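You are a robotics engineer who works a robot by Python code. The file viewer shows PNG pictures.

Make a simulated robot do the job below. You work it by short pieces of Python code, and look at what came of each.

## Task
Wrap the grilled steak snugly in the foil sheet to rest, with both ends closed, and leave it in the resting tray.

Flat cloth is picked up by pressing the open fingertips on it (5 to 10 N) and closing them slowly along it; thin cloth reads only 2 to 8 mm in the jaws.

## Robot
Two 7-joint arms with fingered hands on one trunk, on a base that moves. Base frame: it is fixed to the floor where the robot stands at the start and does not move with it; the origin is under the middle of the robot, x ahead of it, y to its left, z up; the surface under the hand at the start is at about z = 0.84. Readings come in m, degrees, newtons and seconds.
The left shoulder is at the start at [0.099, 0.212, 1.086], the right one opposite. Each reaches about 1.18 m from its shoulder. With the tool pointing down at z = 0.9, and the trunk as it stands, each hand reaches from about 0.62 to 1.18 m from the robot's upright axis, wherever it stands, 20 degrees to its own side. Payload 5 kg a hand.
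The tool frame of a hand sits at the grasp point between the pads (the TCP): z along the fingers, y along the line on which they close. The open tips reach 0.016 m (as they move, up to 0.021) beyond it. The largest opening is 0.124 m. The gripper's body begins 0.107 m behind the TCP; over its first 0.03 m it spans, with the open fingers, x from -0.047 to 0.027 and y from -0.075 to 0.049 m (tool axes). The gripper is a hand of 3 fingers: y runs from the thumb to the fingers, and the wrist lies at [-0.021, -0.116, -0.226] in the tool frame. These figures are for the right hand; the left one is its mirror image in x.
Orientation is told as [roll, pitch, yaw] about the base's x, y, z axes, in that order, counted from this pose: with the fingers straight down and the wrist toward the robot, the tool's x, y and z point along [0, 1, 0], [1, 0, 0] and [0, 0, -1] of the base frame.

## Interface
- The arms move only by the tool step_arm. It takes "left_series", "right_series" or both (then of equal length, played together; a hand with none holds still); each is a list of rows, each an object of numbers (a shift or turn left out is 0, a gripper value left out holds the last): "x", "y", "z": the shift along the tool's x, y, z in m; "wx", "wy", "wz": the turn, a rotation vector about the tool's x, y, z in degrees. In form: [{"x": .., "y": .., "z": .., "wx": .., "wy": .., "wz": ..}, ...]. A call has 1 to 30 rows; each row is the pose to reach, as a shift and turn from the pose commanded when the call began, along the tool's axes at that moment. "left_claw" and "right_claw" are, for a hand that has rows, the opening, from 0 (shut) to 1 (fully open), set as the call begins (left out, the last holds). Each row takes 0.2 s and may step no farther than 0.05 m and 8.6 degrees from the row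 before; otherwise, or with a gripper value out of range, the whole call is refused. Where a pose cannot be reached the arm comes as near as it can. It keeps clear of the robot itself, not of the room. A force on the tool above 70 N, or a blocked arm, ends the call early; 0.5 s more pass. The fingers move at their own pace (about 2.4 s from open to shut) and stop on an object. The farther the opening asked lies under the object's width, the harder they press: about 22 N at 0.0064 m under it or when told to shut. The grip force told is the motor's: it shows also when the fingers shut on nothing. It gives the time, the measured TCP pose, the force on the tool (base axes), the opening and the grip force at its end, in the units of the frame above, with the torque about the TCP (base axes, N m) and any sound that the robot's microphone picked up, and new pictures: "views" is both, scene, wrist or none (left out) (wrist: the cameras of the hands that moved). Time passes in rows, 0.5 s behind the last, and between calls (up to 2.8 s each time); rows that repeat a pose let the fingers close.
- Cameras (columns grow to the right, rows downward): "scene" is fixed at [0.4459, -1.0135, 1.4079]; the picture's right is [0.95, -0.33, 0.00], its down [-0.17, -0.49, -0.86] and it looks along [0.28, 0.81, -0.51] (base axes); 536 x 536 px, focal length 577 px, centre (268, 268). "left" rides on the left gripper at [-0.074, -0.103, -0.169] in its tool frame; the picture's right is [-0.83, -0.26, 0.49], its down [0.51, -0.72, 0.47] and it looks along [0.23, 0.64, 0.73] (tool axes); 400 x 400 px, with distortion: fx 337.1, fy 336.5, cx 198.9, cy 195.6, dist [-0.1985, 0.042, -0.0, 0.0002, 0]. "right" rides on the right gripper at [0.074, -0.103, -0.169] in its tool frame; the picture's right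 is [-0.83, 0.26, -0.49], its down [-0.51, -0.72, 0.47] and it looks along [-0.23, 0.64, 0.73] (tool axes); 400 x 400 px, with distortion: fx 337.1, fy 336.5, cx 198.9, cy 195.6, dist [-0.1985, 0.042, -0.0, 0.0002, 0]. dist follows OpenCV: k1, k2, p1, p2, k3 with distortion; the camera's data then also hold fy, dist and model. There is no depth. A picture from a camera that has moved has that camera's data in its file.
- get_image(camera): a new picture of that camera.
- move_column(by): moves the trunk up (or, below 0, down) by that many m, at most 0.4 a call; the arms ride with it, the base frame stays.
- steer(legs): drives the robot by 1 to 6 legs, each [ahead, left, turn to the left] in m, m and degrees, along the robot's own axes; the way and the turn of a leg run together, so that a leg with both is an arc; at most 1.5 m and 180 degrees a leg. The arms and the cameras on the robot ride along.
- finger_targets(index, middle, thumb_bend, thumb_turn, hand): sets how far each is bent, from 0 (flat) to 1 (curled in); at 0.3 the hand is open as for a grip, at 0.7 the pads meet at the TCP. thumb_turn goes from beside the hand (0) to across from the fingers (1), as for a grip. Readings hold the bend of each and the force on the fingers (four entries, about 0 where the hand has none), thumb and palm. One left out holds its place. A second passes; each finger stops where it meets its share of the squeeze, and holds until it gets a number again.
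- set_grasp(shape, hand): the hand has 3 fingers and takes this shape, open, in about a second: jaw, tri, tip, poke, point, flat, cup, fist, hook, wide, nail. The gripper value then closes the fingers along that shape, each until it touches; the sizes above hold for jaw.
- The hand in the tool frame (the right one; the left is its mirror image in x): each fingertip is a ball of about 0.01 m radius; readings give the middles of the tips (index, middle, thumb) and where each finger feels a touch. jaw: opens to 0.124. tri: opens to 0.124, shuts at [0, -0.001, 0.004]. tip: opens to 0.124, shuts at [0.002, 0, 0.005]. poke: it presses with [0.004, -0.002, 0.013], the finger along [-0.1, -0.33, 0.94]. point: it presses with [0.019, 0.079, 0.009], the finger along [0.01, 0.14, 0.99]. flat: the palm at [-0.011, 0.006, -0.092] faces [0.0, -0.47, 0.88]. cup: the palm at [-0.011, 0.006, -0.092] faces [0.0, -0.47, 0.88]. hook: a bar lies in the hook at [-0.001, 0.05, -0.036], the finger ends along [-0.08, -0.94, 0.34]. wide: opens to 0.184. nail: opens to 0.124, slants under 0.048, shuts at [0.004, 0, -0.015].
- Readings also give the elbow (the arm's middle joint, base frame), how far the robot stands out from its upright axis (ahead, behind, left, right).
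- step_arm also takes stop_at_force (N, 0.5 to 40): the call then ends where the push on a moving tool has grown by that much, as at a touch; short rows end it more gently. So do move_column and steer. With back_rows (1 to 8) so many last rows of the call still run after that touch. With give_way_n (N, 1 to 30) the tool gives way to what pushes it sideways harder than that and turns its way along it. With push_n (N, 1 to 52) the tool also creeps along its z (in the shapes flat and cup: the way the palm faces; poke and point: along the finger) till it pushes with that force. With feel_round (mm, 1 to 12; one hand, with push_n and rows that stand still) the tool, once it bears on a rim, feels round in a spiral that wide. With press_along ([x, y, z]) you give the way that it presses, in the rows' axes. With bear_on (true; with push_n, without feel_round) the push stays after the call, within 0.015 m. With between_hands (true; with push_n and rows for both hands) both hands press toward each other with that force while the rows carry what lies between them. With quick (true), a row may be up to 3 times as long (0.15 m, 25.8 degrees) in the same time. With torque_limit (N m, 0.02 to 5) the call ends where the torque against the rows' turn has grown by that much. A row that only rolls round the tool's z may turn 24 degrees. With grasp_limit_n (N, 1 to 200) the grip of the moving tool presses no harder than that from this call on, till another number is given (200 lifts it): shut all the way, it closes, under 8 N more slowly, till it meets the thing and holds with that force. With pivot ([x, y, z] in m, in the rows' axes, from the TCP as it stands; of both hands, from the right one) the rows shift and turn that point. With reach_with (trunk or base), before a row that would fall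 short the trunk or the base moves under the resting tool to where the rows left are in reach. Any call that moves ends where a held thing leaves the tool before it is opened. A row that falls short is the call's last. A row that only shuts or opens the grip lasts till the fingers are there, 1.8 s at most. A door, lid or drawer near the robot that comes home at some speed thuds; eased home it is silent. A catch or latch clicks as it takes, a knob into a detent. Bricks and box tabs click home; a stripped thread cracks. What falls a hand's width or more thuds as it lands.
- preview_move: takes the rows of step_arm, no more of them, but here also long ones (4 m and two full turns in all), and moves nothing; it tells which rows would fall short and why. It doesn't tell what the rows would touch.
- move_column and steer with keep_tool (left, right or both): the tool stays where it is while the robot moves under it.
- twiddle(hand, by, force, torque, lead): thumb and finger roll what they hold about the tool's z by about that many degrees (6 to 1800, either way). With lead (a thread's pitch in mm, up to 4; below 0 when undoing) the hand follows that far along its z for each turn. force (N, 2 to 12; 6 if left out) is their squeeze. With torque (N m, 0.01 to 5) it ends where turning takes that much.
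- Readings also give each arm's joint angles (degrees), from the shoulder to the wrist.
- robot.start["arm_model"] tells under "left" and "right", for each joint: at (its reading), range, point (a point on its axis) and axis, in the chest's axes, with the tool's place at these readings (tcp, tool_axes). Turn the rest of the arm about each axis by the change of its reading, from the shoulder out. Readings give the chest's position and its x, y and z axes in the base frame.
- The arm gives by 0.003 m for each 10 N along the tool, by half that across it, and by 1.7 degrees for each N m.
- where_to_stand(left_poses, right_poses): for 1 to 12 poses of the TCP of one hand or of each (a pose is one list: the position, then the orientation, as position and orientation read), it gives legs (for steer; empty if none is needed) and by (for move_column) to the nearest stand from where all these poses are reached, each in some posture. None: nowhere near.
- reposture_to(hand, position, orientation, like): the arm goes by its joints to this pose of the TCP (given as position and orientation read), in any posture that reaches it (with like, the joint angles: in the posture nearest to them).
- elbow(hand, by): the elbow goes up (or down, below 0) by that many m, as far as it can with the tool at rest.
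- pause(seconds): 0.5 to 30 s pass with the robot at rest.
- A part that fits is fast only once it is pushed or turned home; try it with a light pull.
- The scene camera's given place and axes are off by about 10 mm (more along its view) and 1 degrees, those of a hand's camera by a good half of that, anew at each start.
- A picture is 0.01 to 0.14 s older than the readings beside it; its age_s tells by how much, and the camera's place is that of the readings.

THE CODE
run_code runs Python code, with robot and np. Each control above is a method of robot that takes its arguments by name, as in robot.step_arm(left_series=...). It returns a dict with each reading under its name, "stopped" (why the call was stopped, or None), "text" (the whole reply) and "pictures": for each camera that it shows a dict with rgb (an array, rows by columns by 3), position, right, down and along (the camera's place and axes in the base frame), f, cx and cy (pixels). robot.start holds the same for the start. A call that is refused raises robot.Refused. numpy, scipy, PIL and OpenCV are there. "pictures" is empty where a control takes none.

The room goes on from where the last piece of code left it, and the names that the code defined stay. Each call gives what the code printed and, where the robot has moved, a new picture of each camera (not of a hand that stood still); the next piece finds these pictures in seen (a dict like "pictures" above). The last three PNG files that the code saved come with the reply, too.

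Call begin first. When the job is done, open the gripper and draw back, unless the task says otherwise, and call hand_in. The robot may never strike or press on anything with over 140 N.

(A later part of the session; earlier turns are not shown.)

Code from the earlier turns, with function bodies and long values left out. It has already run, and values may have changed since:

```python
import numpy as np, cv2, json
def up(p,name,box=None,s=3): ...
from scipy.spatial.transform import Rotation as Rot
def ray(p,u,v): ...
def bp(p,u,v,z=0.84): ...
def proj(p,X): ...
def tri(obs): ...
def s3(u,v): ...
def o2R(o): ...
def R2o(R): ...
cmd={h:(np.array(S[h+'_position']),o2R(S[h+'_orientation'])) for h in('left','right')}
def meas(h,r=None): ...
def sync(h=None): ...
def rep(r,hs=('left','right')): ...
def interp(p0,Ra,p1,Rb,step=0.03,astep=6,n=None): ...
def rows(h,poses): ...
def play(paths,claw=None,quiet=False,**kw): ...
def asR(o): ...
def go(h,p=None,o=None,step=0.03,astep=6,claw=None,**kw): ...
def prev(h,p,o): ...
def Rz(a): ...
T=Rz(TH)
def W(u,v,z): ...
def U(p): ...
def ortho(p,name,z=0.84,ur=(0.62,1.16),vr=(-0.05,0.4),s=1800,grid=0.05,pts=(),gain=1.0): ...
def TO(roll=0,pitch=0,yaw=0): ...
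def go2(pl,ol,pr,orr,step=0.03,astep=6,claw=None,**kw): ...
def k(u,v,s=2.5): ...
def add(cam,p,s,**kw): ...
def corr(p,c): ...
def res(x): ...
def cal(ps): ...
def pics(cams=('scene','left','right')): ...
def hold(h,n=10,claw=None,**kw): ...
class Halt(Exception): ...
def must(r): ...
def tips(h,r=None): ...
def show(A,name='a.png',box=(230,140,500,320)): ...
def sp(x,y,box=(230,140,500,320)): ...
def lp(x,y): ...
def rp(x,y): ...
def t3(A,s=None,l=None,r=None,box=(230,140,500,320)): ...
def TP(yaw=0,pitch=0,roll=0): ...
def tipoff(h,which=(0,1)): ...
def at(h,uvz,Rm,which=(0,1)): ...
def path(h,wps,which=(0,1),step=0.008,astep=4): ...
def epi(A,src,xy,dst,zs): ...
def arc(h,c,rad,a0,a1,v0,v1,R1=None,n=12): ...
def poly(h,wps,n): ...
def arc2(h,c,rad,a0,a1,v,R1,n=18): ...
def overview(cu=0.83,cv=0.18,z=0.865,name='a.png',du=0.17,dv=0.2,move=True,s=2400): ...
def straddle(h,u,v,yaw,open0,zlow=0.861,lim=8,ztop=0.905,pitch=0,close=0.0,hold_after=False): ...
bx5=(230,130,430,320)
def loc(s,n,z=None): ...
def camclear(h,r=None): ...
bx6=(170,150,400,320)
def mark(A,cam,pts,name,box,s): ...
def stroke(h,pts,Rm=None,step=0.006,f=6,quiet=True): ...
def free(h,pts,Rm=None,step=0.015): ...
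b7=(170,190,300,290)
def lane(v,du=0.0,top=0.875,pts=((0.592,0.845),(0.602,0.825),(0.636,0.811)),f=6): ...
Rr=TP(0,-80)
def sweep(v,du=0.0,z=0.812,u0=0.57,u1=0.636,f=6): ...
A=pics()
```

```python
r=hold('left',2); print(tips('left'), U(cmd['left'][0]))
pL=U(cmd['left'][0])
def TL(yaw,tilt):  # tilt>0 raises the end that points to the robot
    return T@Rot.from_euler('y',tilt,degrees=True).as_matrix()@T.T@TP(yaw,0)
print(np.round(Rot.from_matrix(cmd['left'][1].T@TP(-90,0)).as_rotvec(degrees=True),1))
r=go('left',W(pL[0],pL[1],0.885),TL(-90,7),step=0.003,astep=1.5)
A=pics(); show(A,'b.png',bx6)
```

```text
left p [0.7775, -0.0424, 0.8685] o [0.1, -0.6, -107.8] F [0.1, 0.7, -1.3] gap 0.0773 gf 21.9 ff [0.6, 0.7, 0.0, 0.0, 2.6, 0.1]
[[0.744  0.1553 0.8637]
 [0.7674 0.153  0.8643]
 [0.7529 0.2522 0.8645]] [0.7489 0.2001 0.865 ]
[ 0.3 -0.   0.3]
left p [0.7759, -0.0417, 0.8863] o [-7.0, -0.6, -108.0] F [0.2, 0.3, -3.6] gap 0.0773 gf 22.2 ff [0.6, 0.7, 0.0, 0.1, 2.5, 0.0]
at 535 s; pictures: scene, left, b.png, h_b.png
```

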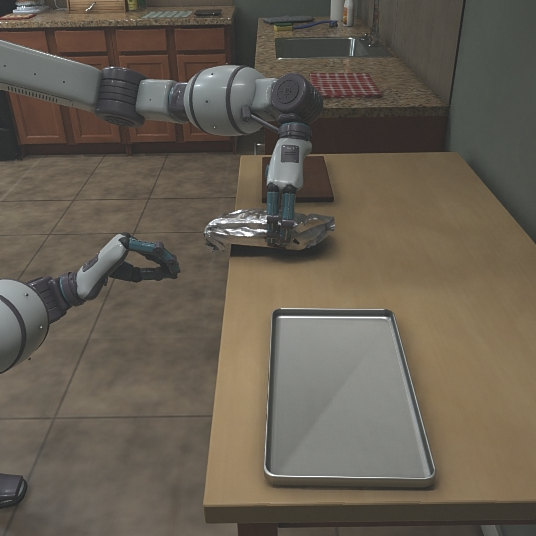

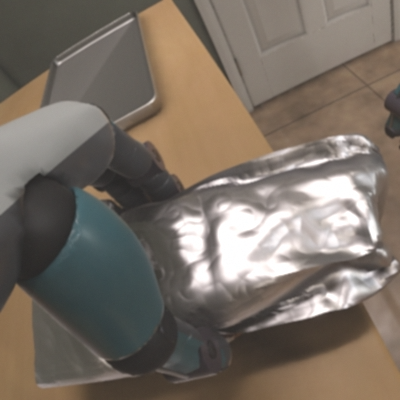

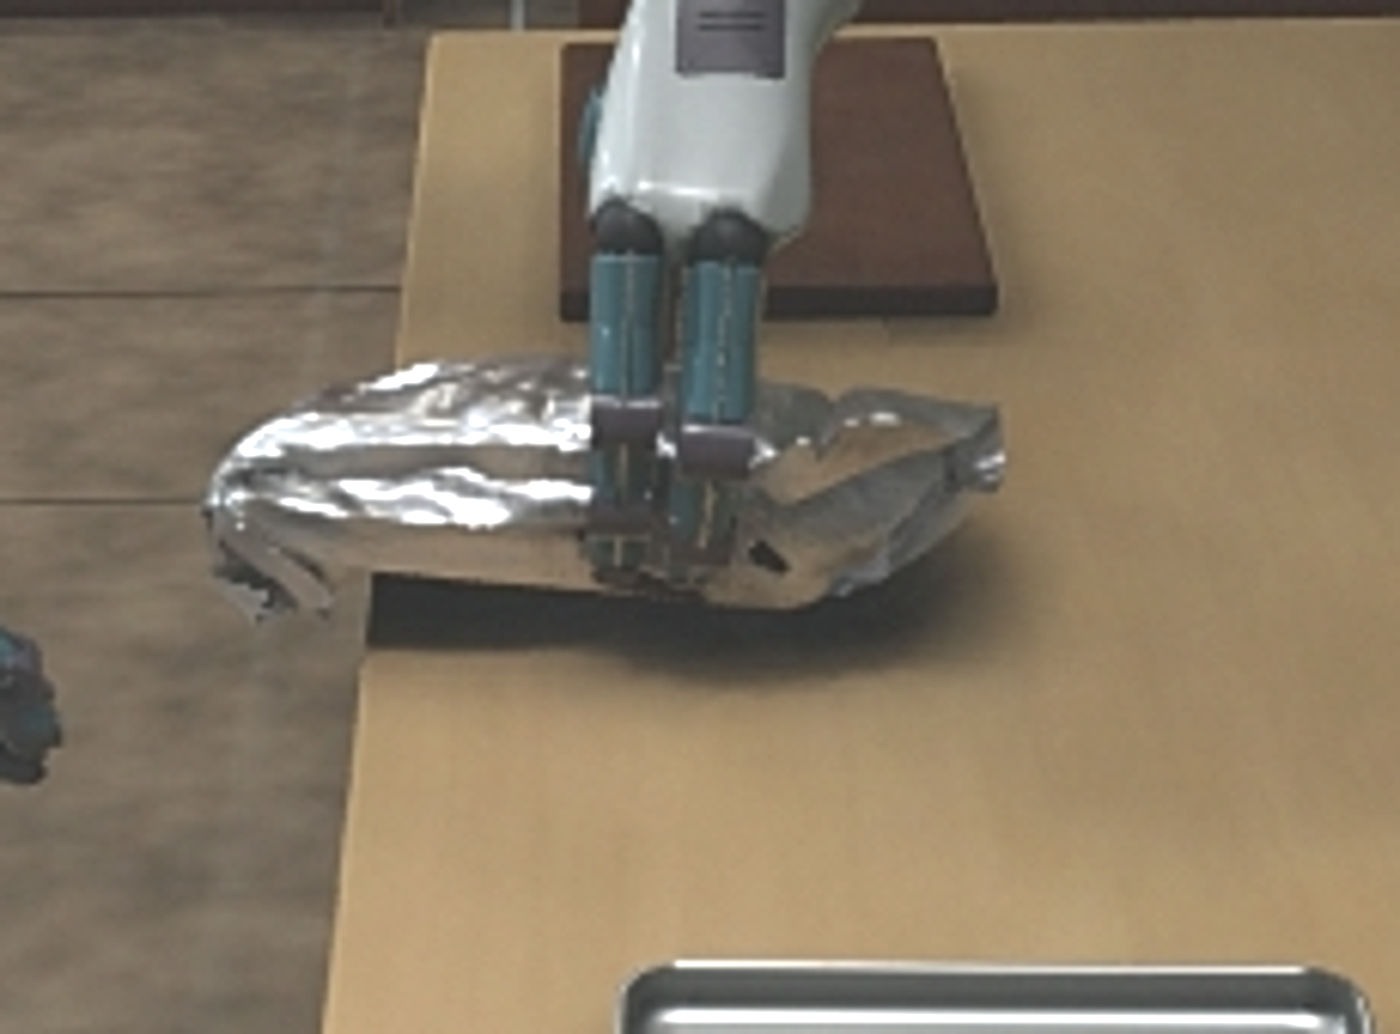

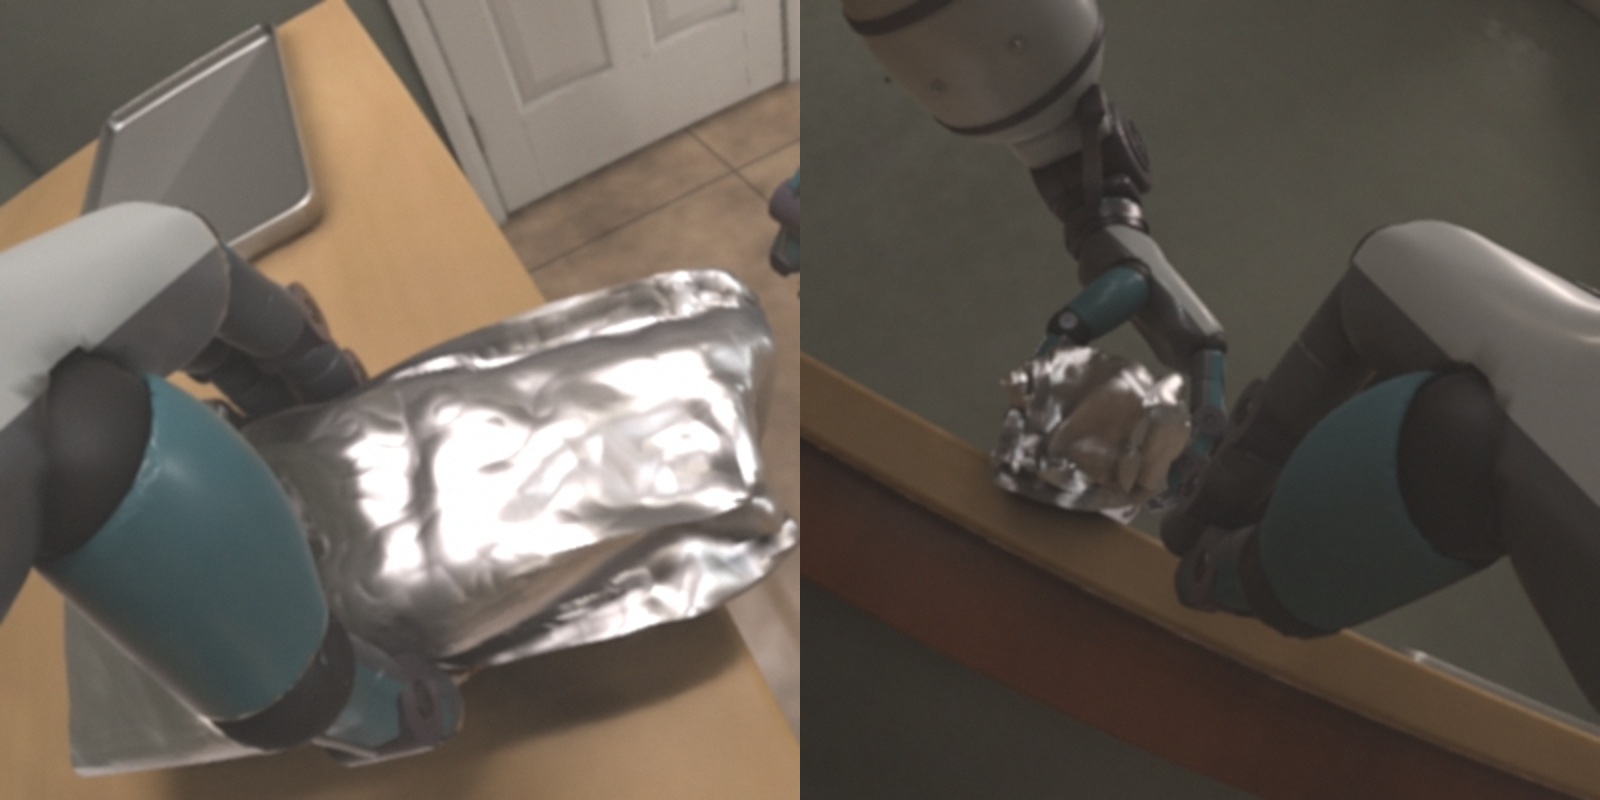

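```python
must(go('left',W(pL[0],0.2,0.898),TL(-90,7),step=0.003,quiet=True))
must(go('left',W(0.862,0.2,0.898),TL(-90,7),step=0.008,quiet=True))
A=pics(); show(A,'c.png',bx6)
r=stroke('left',[(0.858,0.2,0.888),(0.845,0.2,0.880)],TL(-90,5),step=0.003,f=6,quiet=False)
A=pics(); show(A,'b.png',bx6)
```

```text
left p [0.8663, -0.0707, 0.8968] o [-6.1, -0.3, -108.2] F [-0.7, -0.1, -3.8] gap 0.077 gf 22.0 ff [0.7, 0.6, 0.0, 0.0, 2.5, 0.0]
  ! left hand out of reach, approached as far as the arm can: row 3 (row 3: the arm is stretched; short by 0.005 m and 0.0 degrees)
at 545 s; pictures: scene, left, h_c.png, b.png, h_b.png
```

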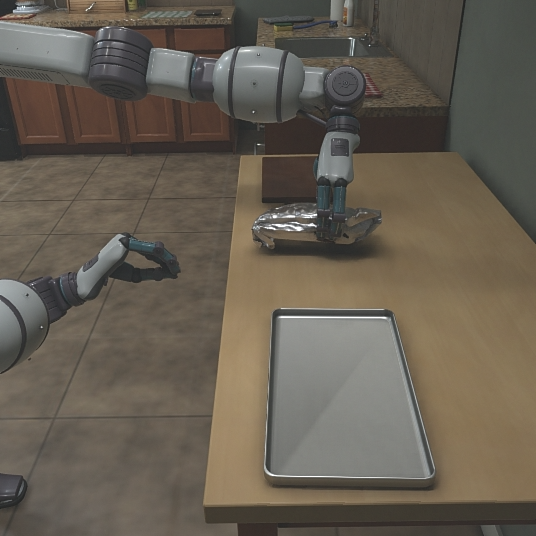

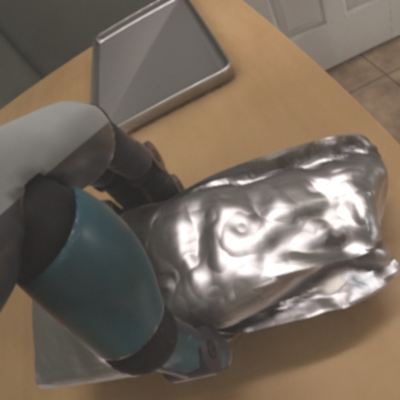

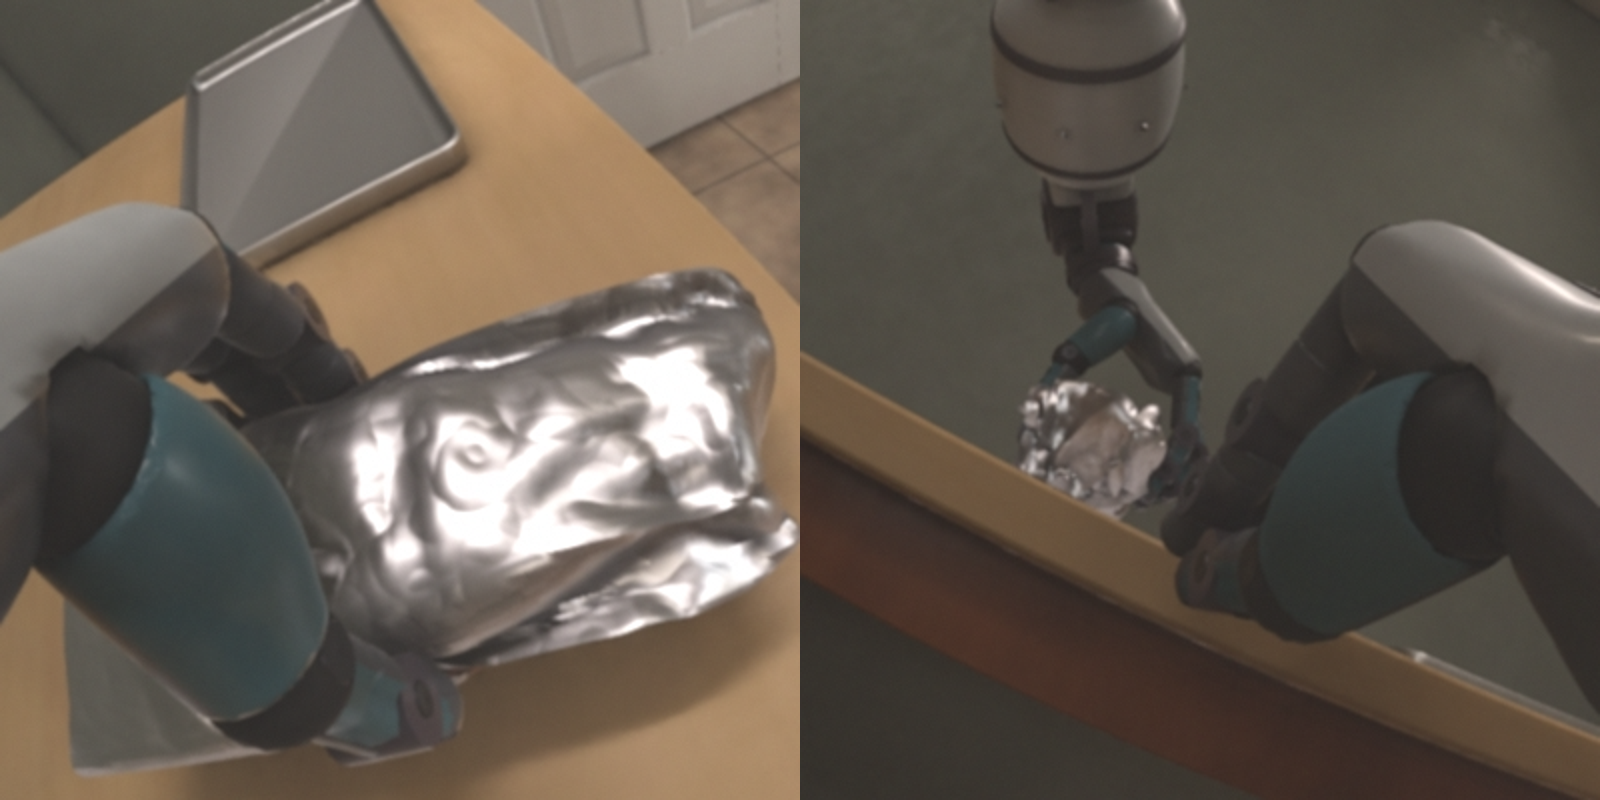

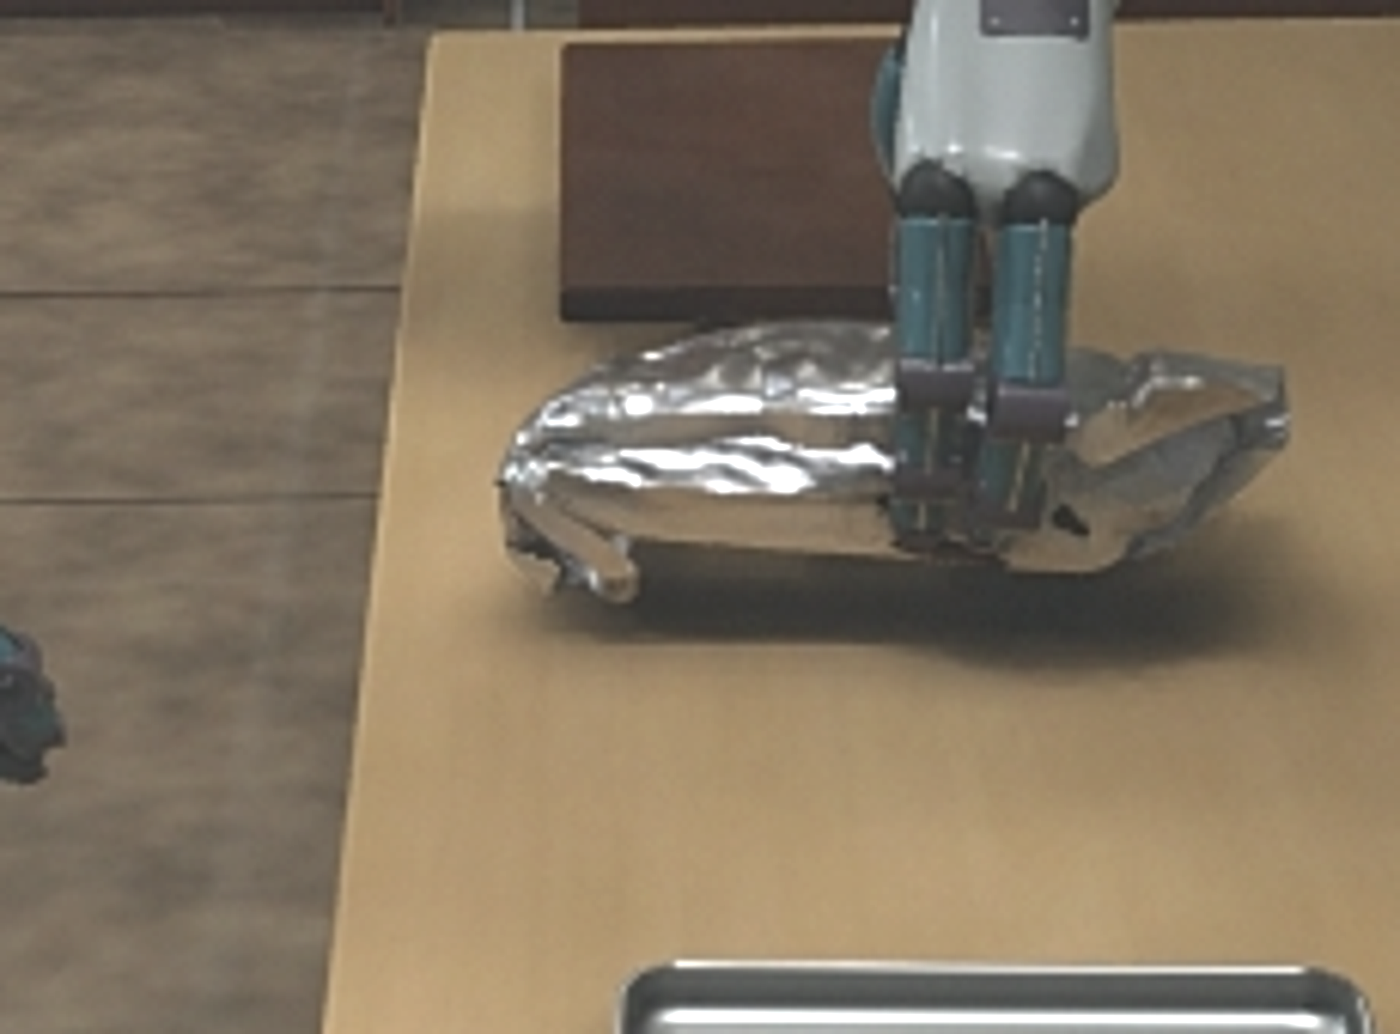

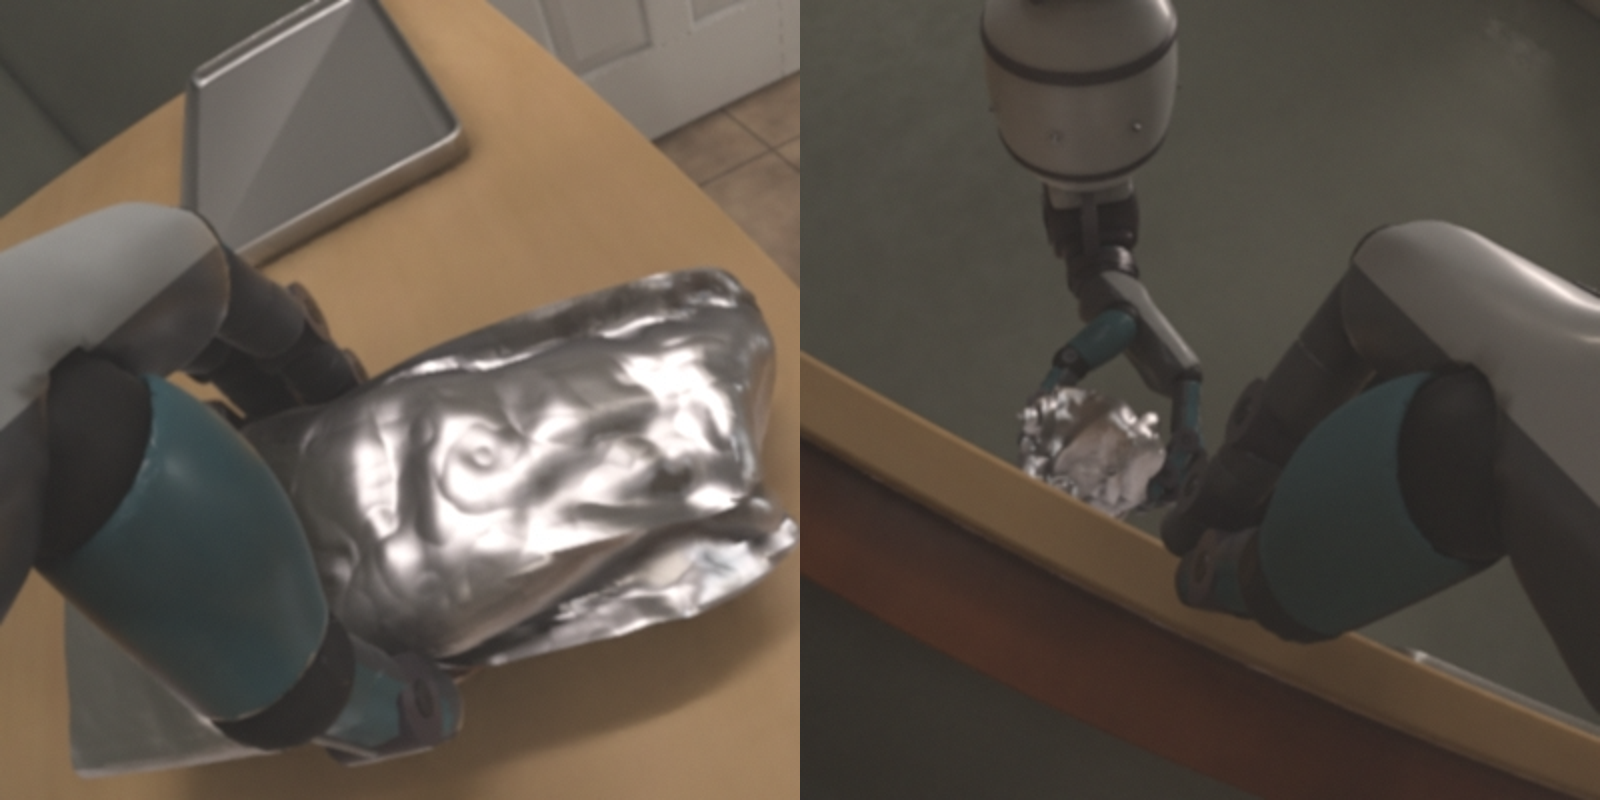

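```python
sync('left'); print(U(cmd['left'][0]))
ps=poly('left',[((0.838,0.2,0.888),TL(-90,6)),((0.826,0.2,0.879),TL(-90,4)),((0.815,0.2,0.872),TL(-90,2)),((0.810,0.2,0.868),TL(-90,1))],[4,5,5,3])
r=play({'left':ps},stop_at_force=8); print(U(cmd['left'][0]))
A=pics(); show(A,'b.png',bx5)
```

```text
[0.8457 0.2005 0.8968]
left p [0.8321, -0.0615, 0.8706] o [-1.2, 0.2, -107.6] F [-0.3, 0.3, -0.6] gap 0.077 gf 22.3 ff [0.7, 0.4, 0.0, 0.1, 2.5, 0.0]
[0.81  0.2   0.868]
at 551 s; pictures: scene, left, b.png, h_b.png
```

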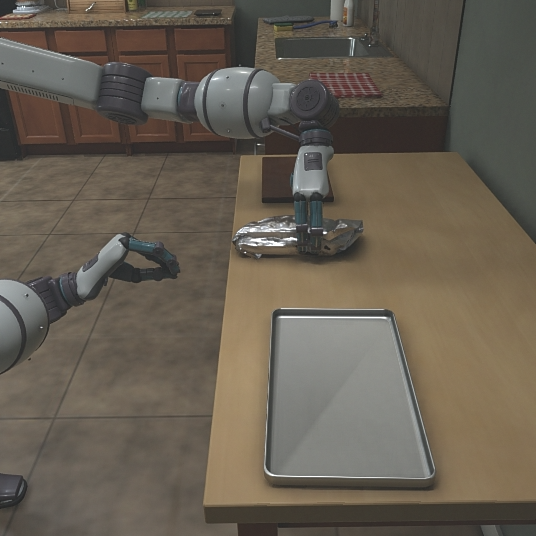

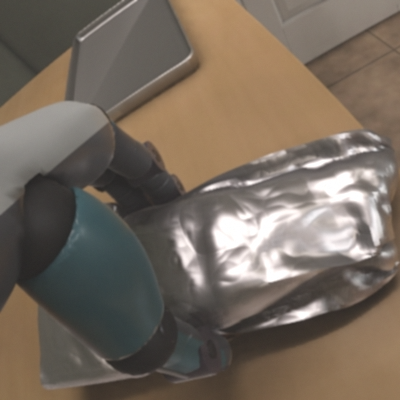

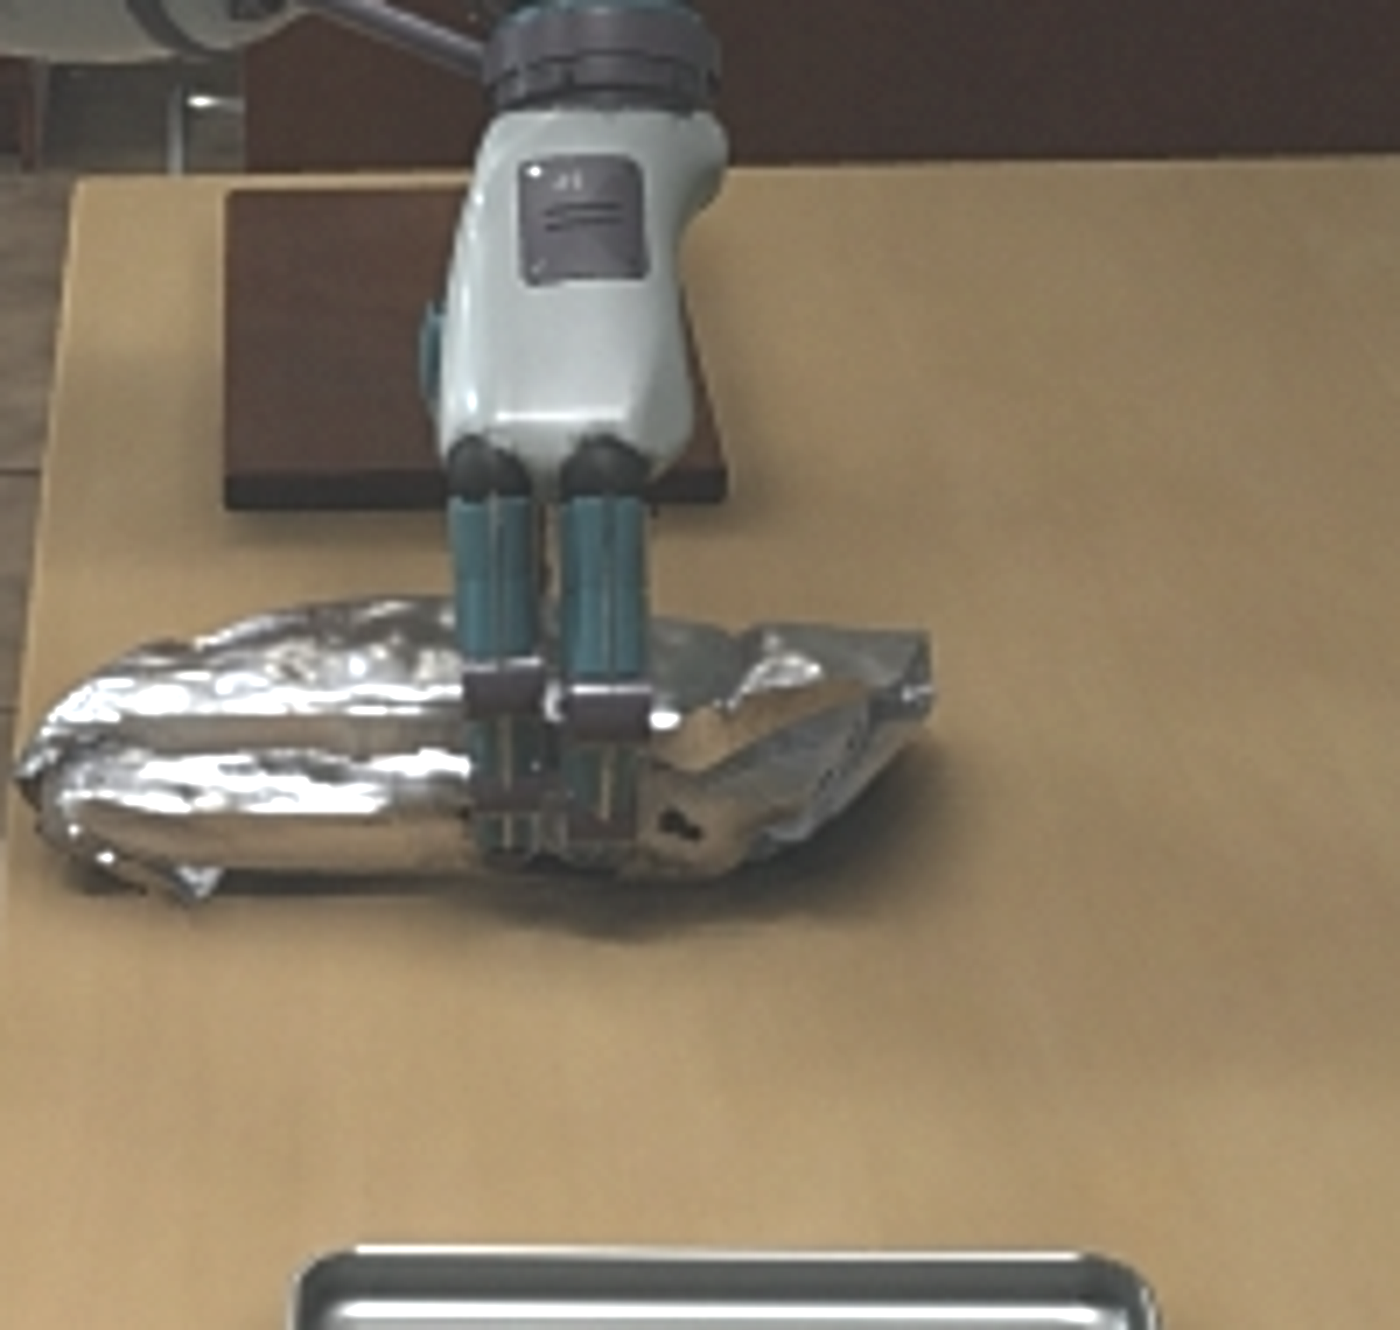

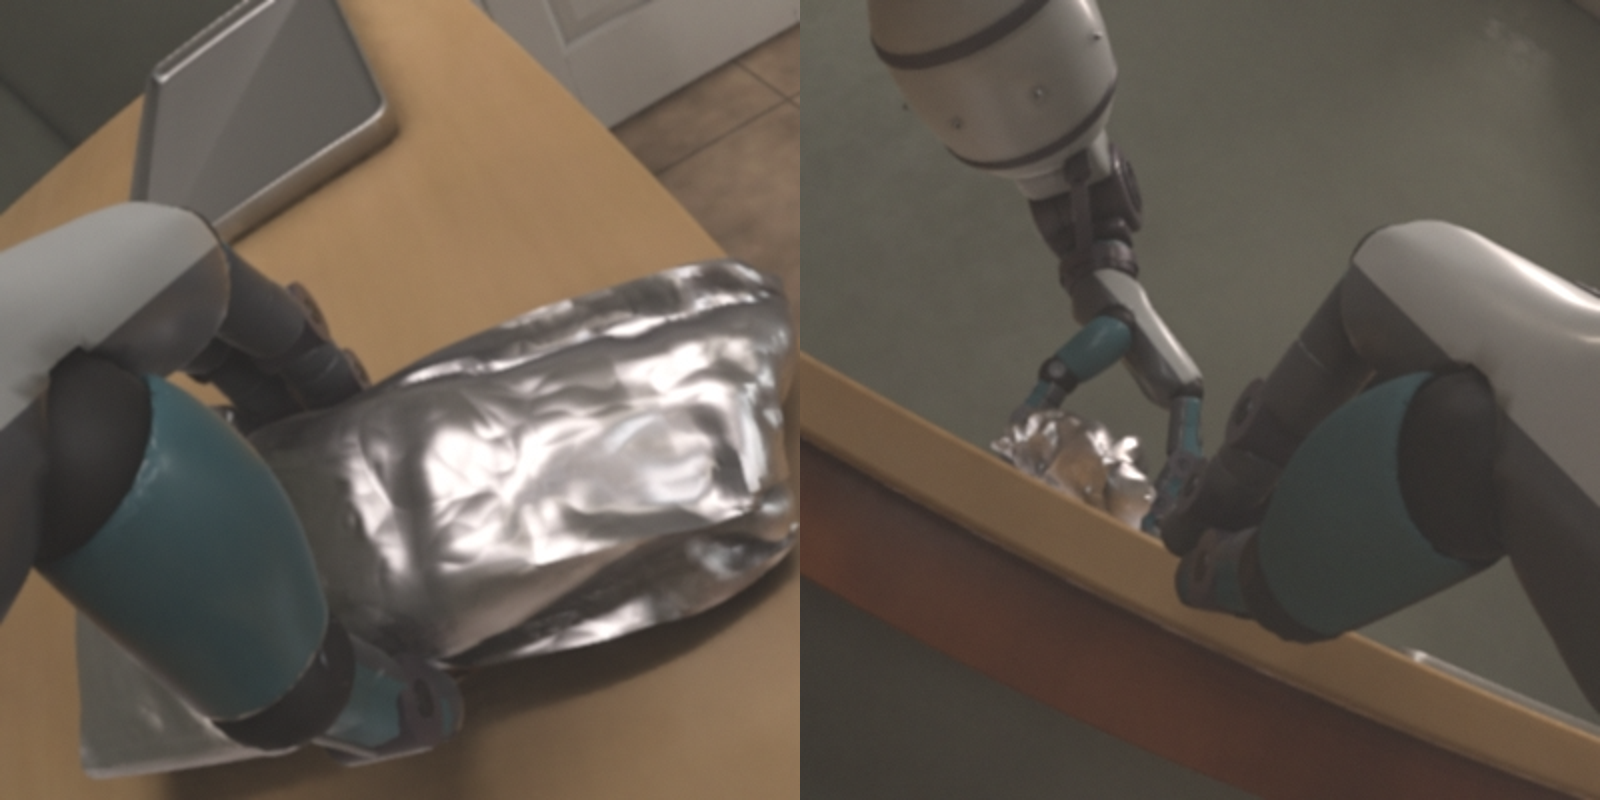

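```python
r=go('left',W(0.81,0.2,0.865),TL(-90,0),step=0.002,stop_at_force=6)
Rr=TP(10,-40)
free('right',[(0.56,0.17,0.90),(0.62,0.2,0.93),(0.692,0.207,0.92)],Rr,step=0.02)
r=stroke('right',[(0.692,0.207,0.875)],Rr,step=0.003,f=9,quiet=False); print(tips('right'))
A=pics(); show(A,'b.png',(200,150,400,320))
```

```text
left p [0.8306, -0.0597, 0.8693] o [-0.4, -0.1, -107.6] F [0.2, 0.0, 2.4] gap 0.0769 gf 21.9 ff [0.7, 0.6, 0.1, 0.1, 2.5, 0.0]
right p [0.7204, -0.0164, 0.8873] o [0.2, -40.1, -8.1] F [-0.7, 0.8, 2.4] gap 0.0002 gf 10.1 ff [0.0, 0.0, 0.1, 0.0, 0.0, 0.1]
STOPPED stopped in row 15 (right hand): the force on the tool changed by as much as was asked; the commanded pose now lies on the row's line, as far along as the tool got
[[0.6924 0.2167 0.8849]
 [0.7    0.1924 0.8869]
 [0.6873 0.2034 0.881 ]]
at 560 s; pictures: scene, right, b.png, h_b.png
```

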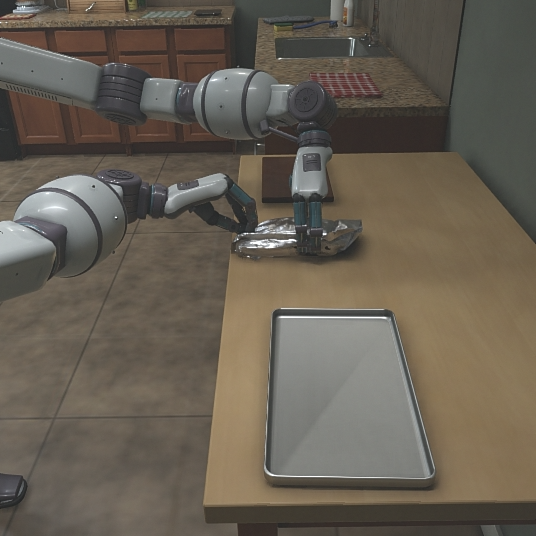

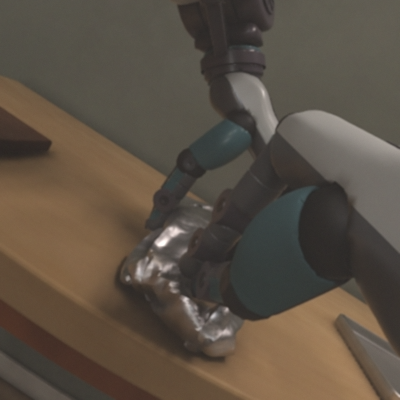

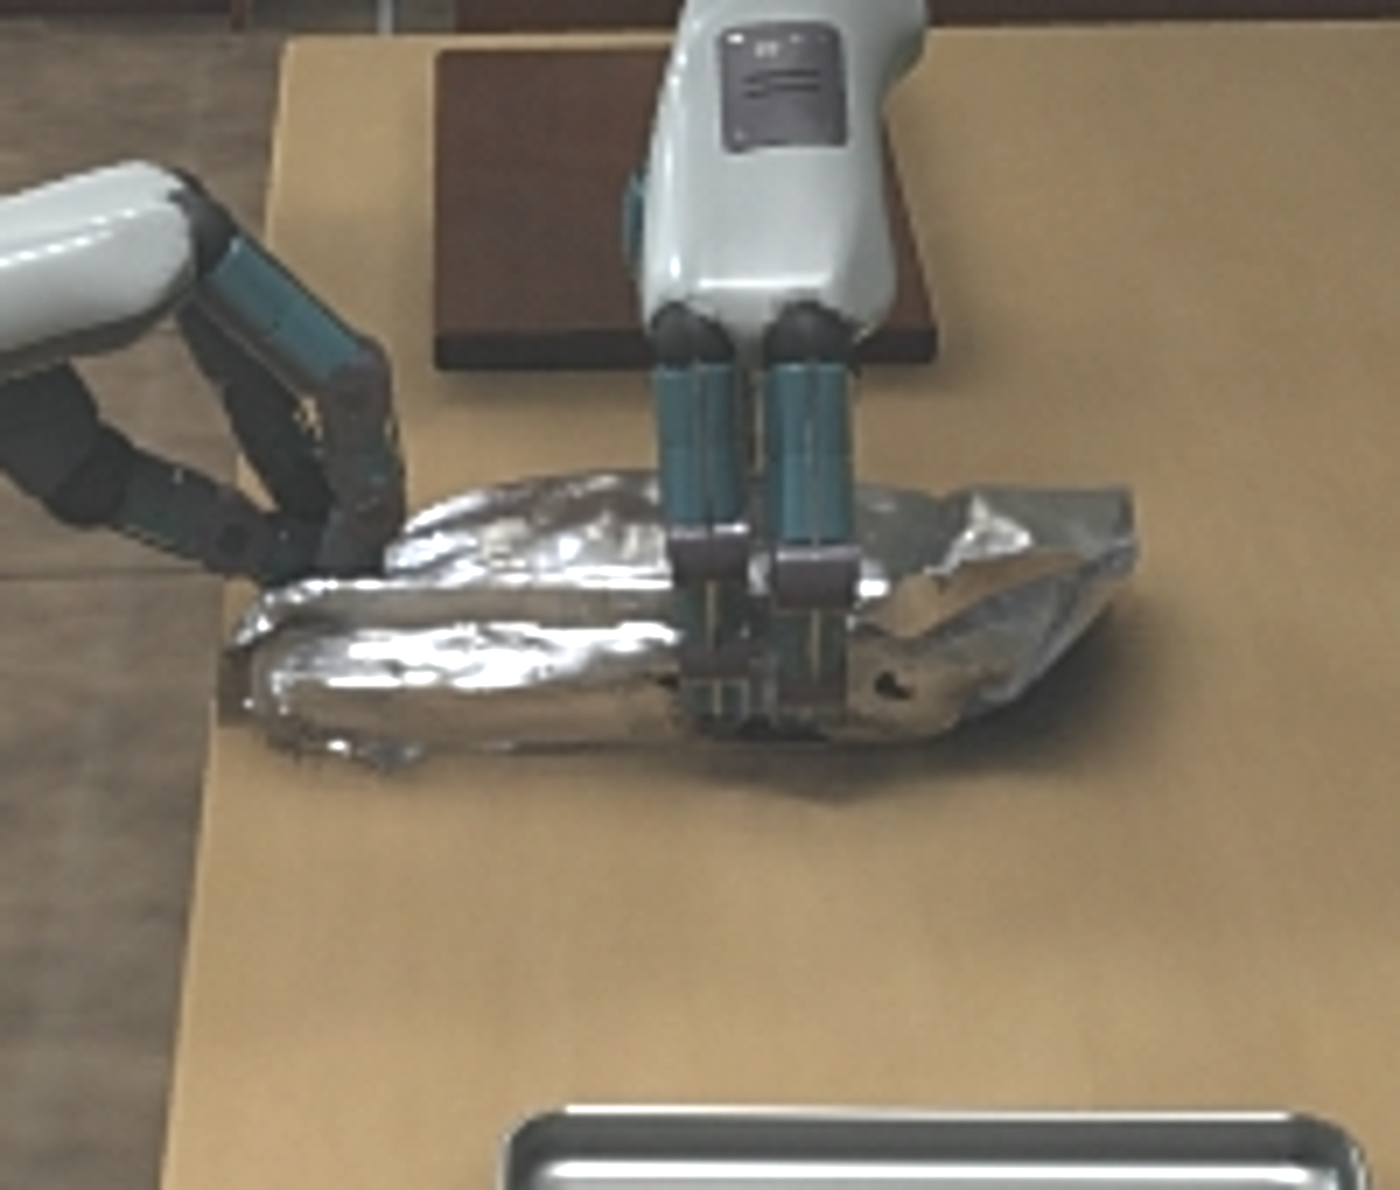

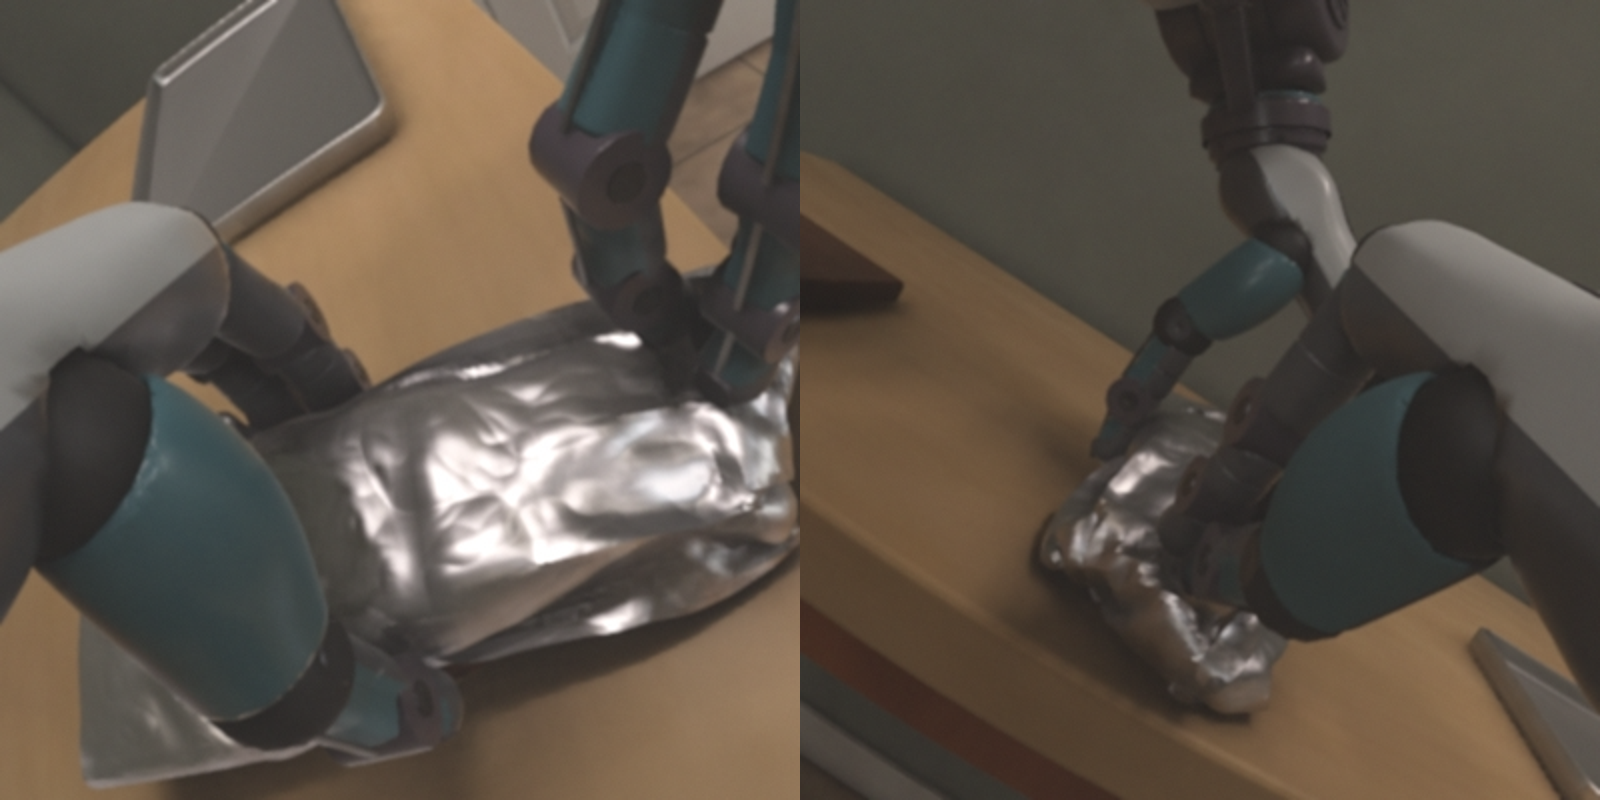

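```python
free('right',[(0.692,0.207,0.93),(0.64,0.10,0.97)],Rr,step=0.015)
hold('left',4,claw=0.88,quiet=True)
must(go('left',W(0.81,0.2,0.94),step=0.008,quiet=True))
A=overview(0.78,0.2,0.865,du=0.16,dv=0.14,s=2600)
show(A,'b.png',(200,150,400,320))
```

```text
at 573 s; pictures: scene, right, left, a.png, b.png, h_b.png
```

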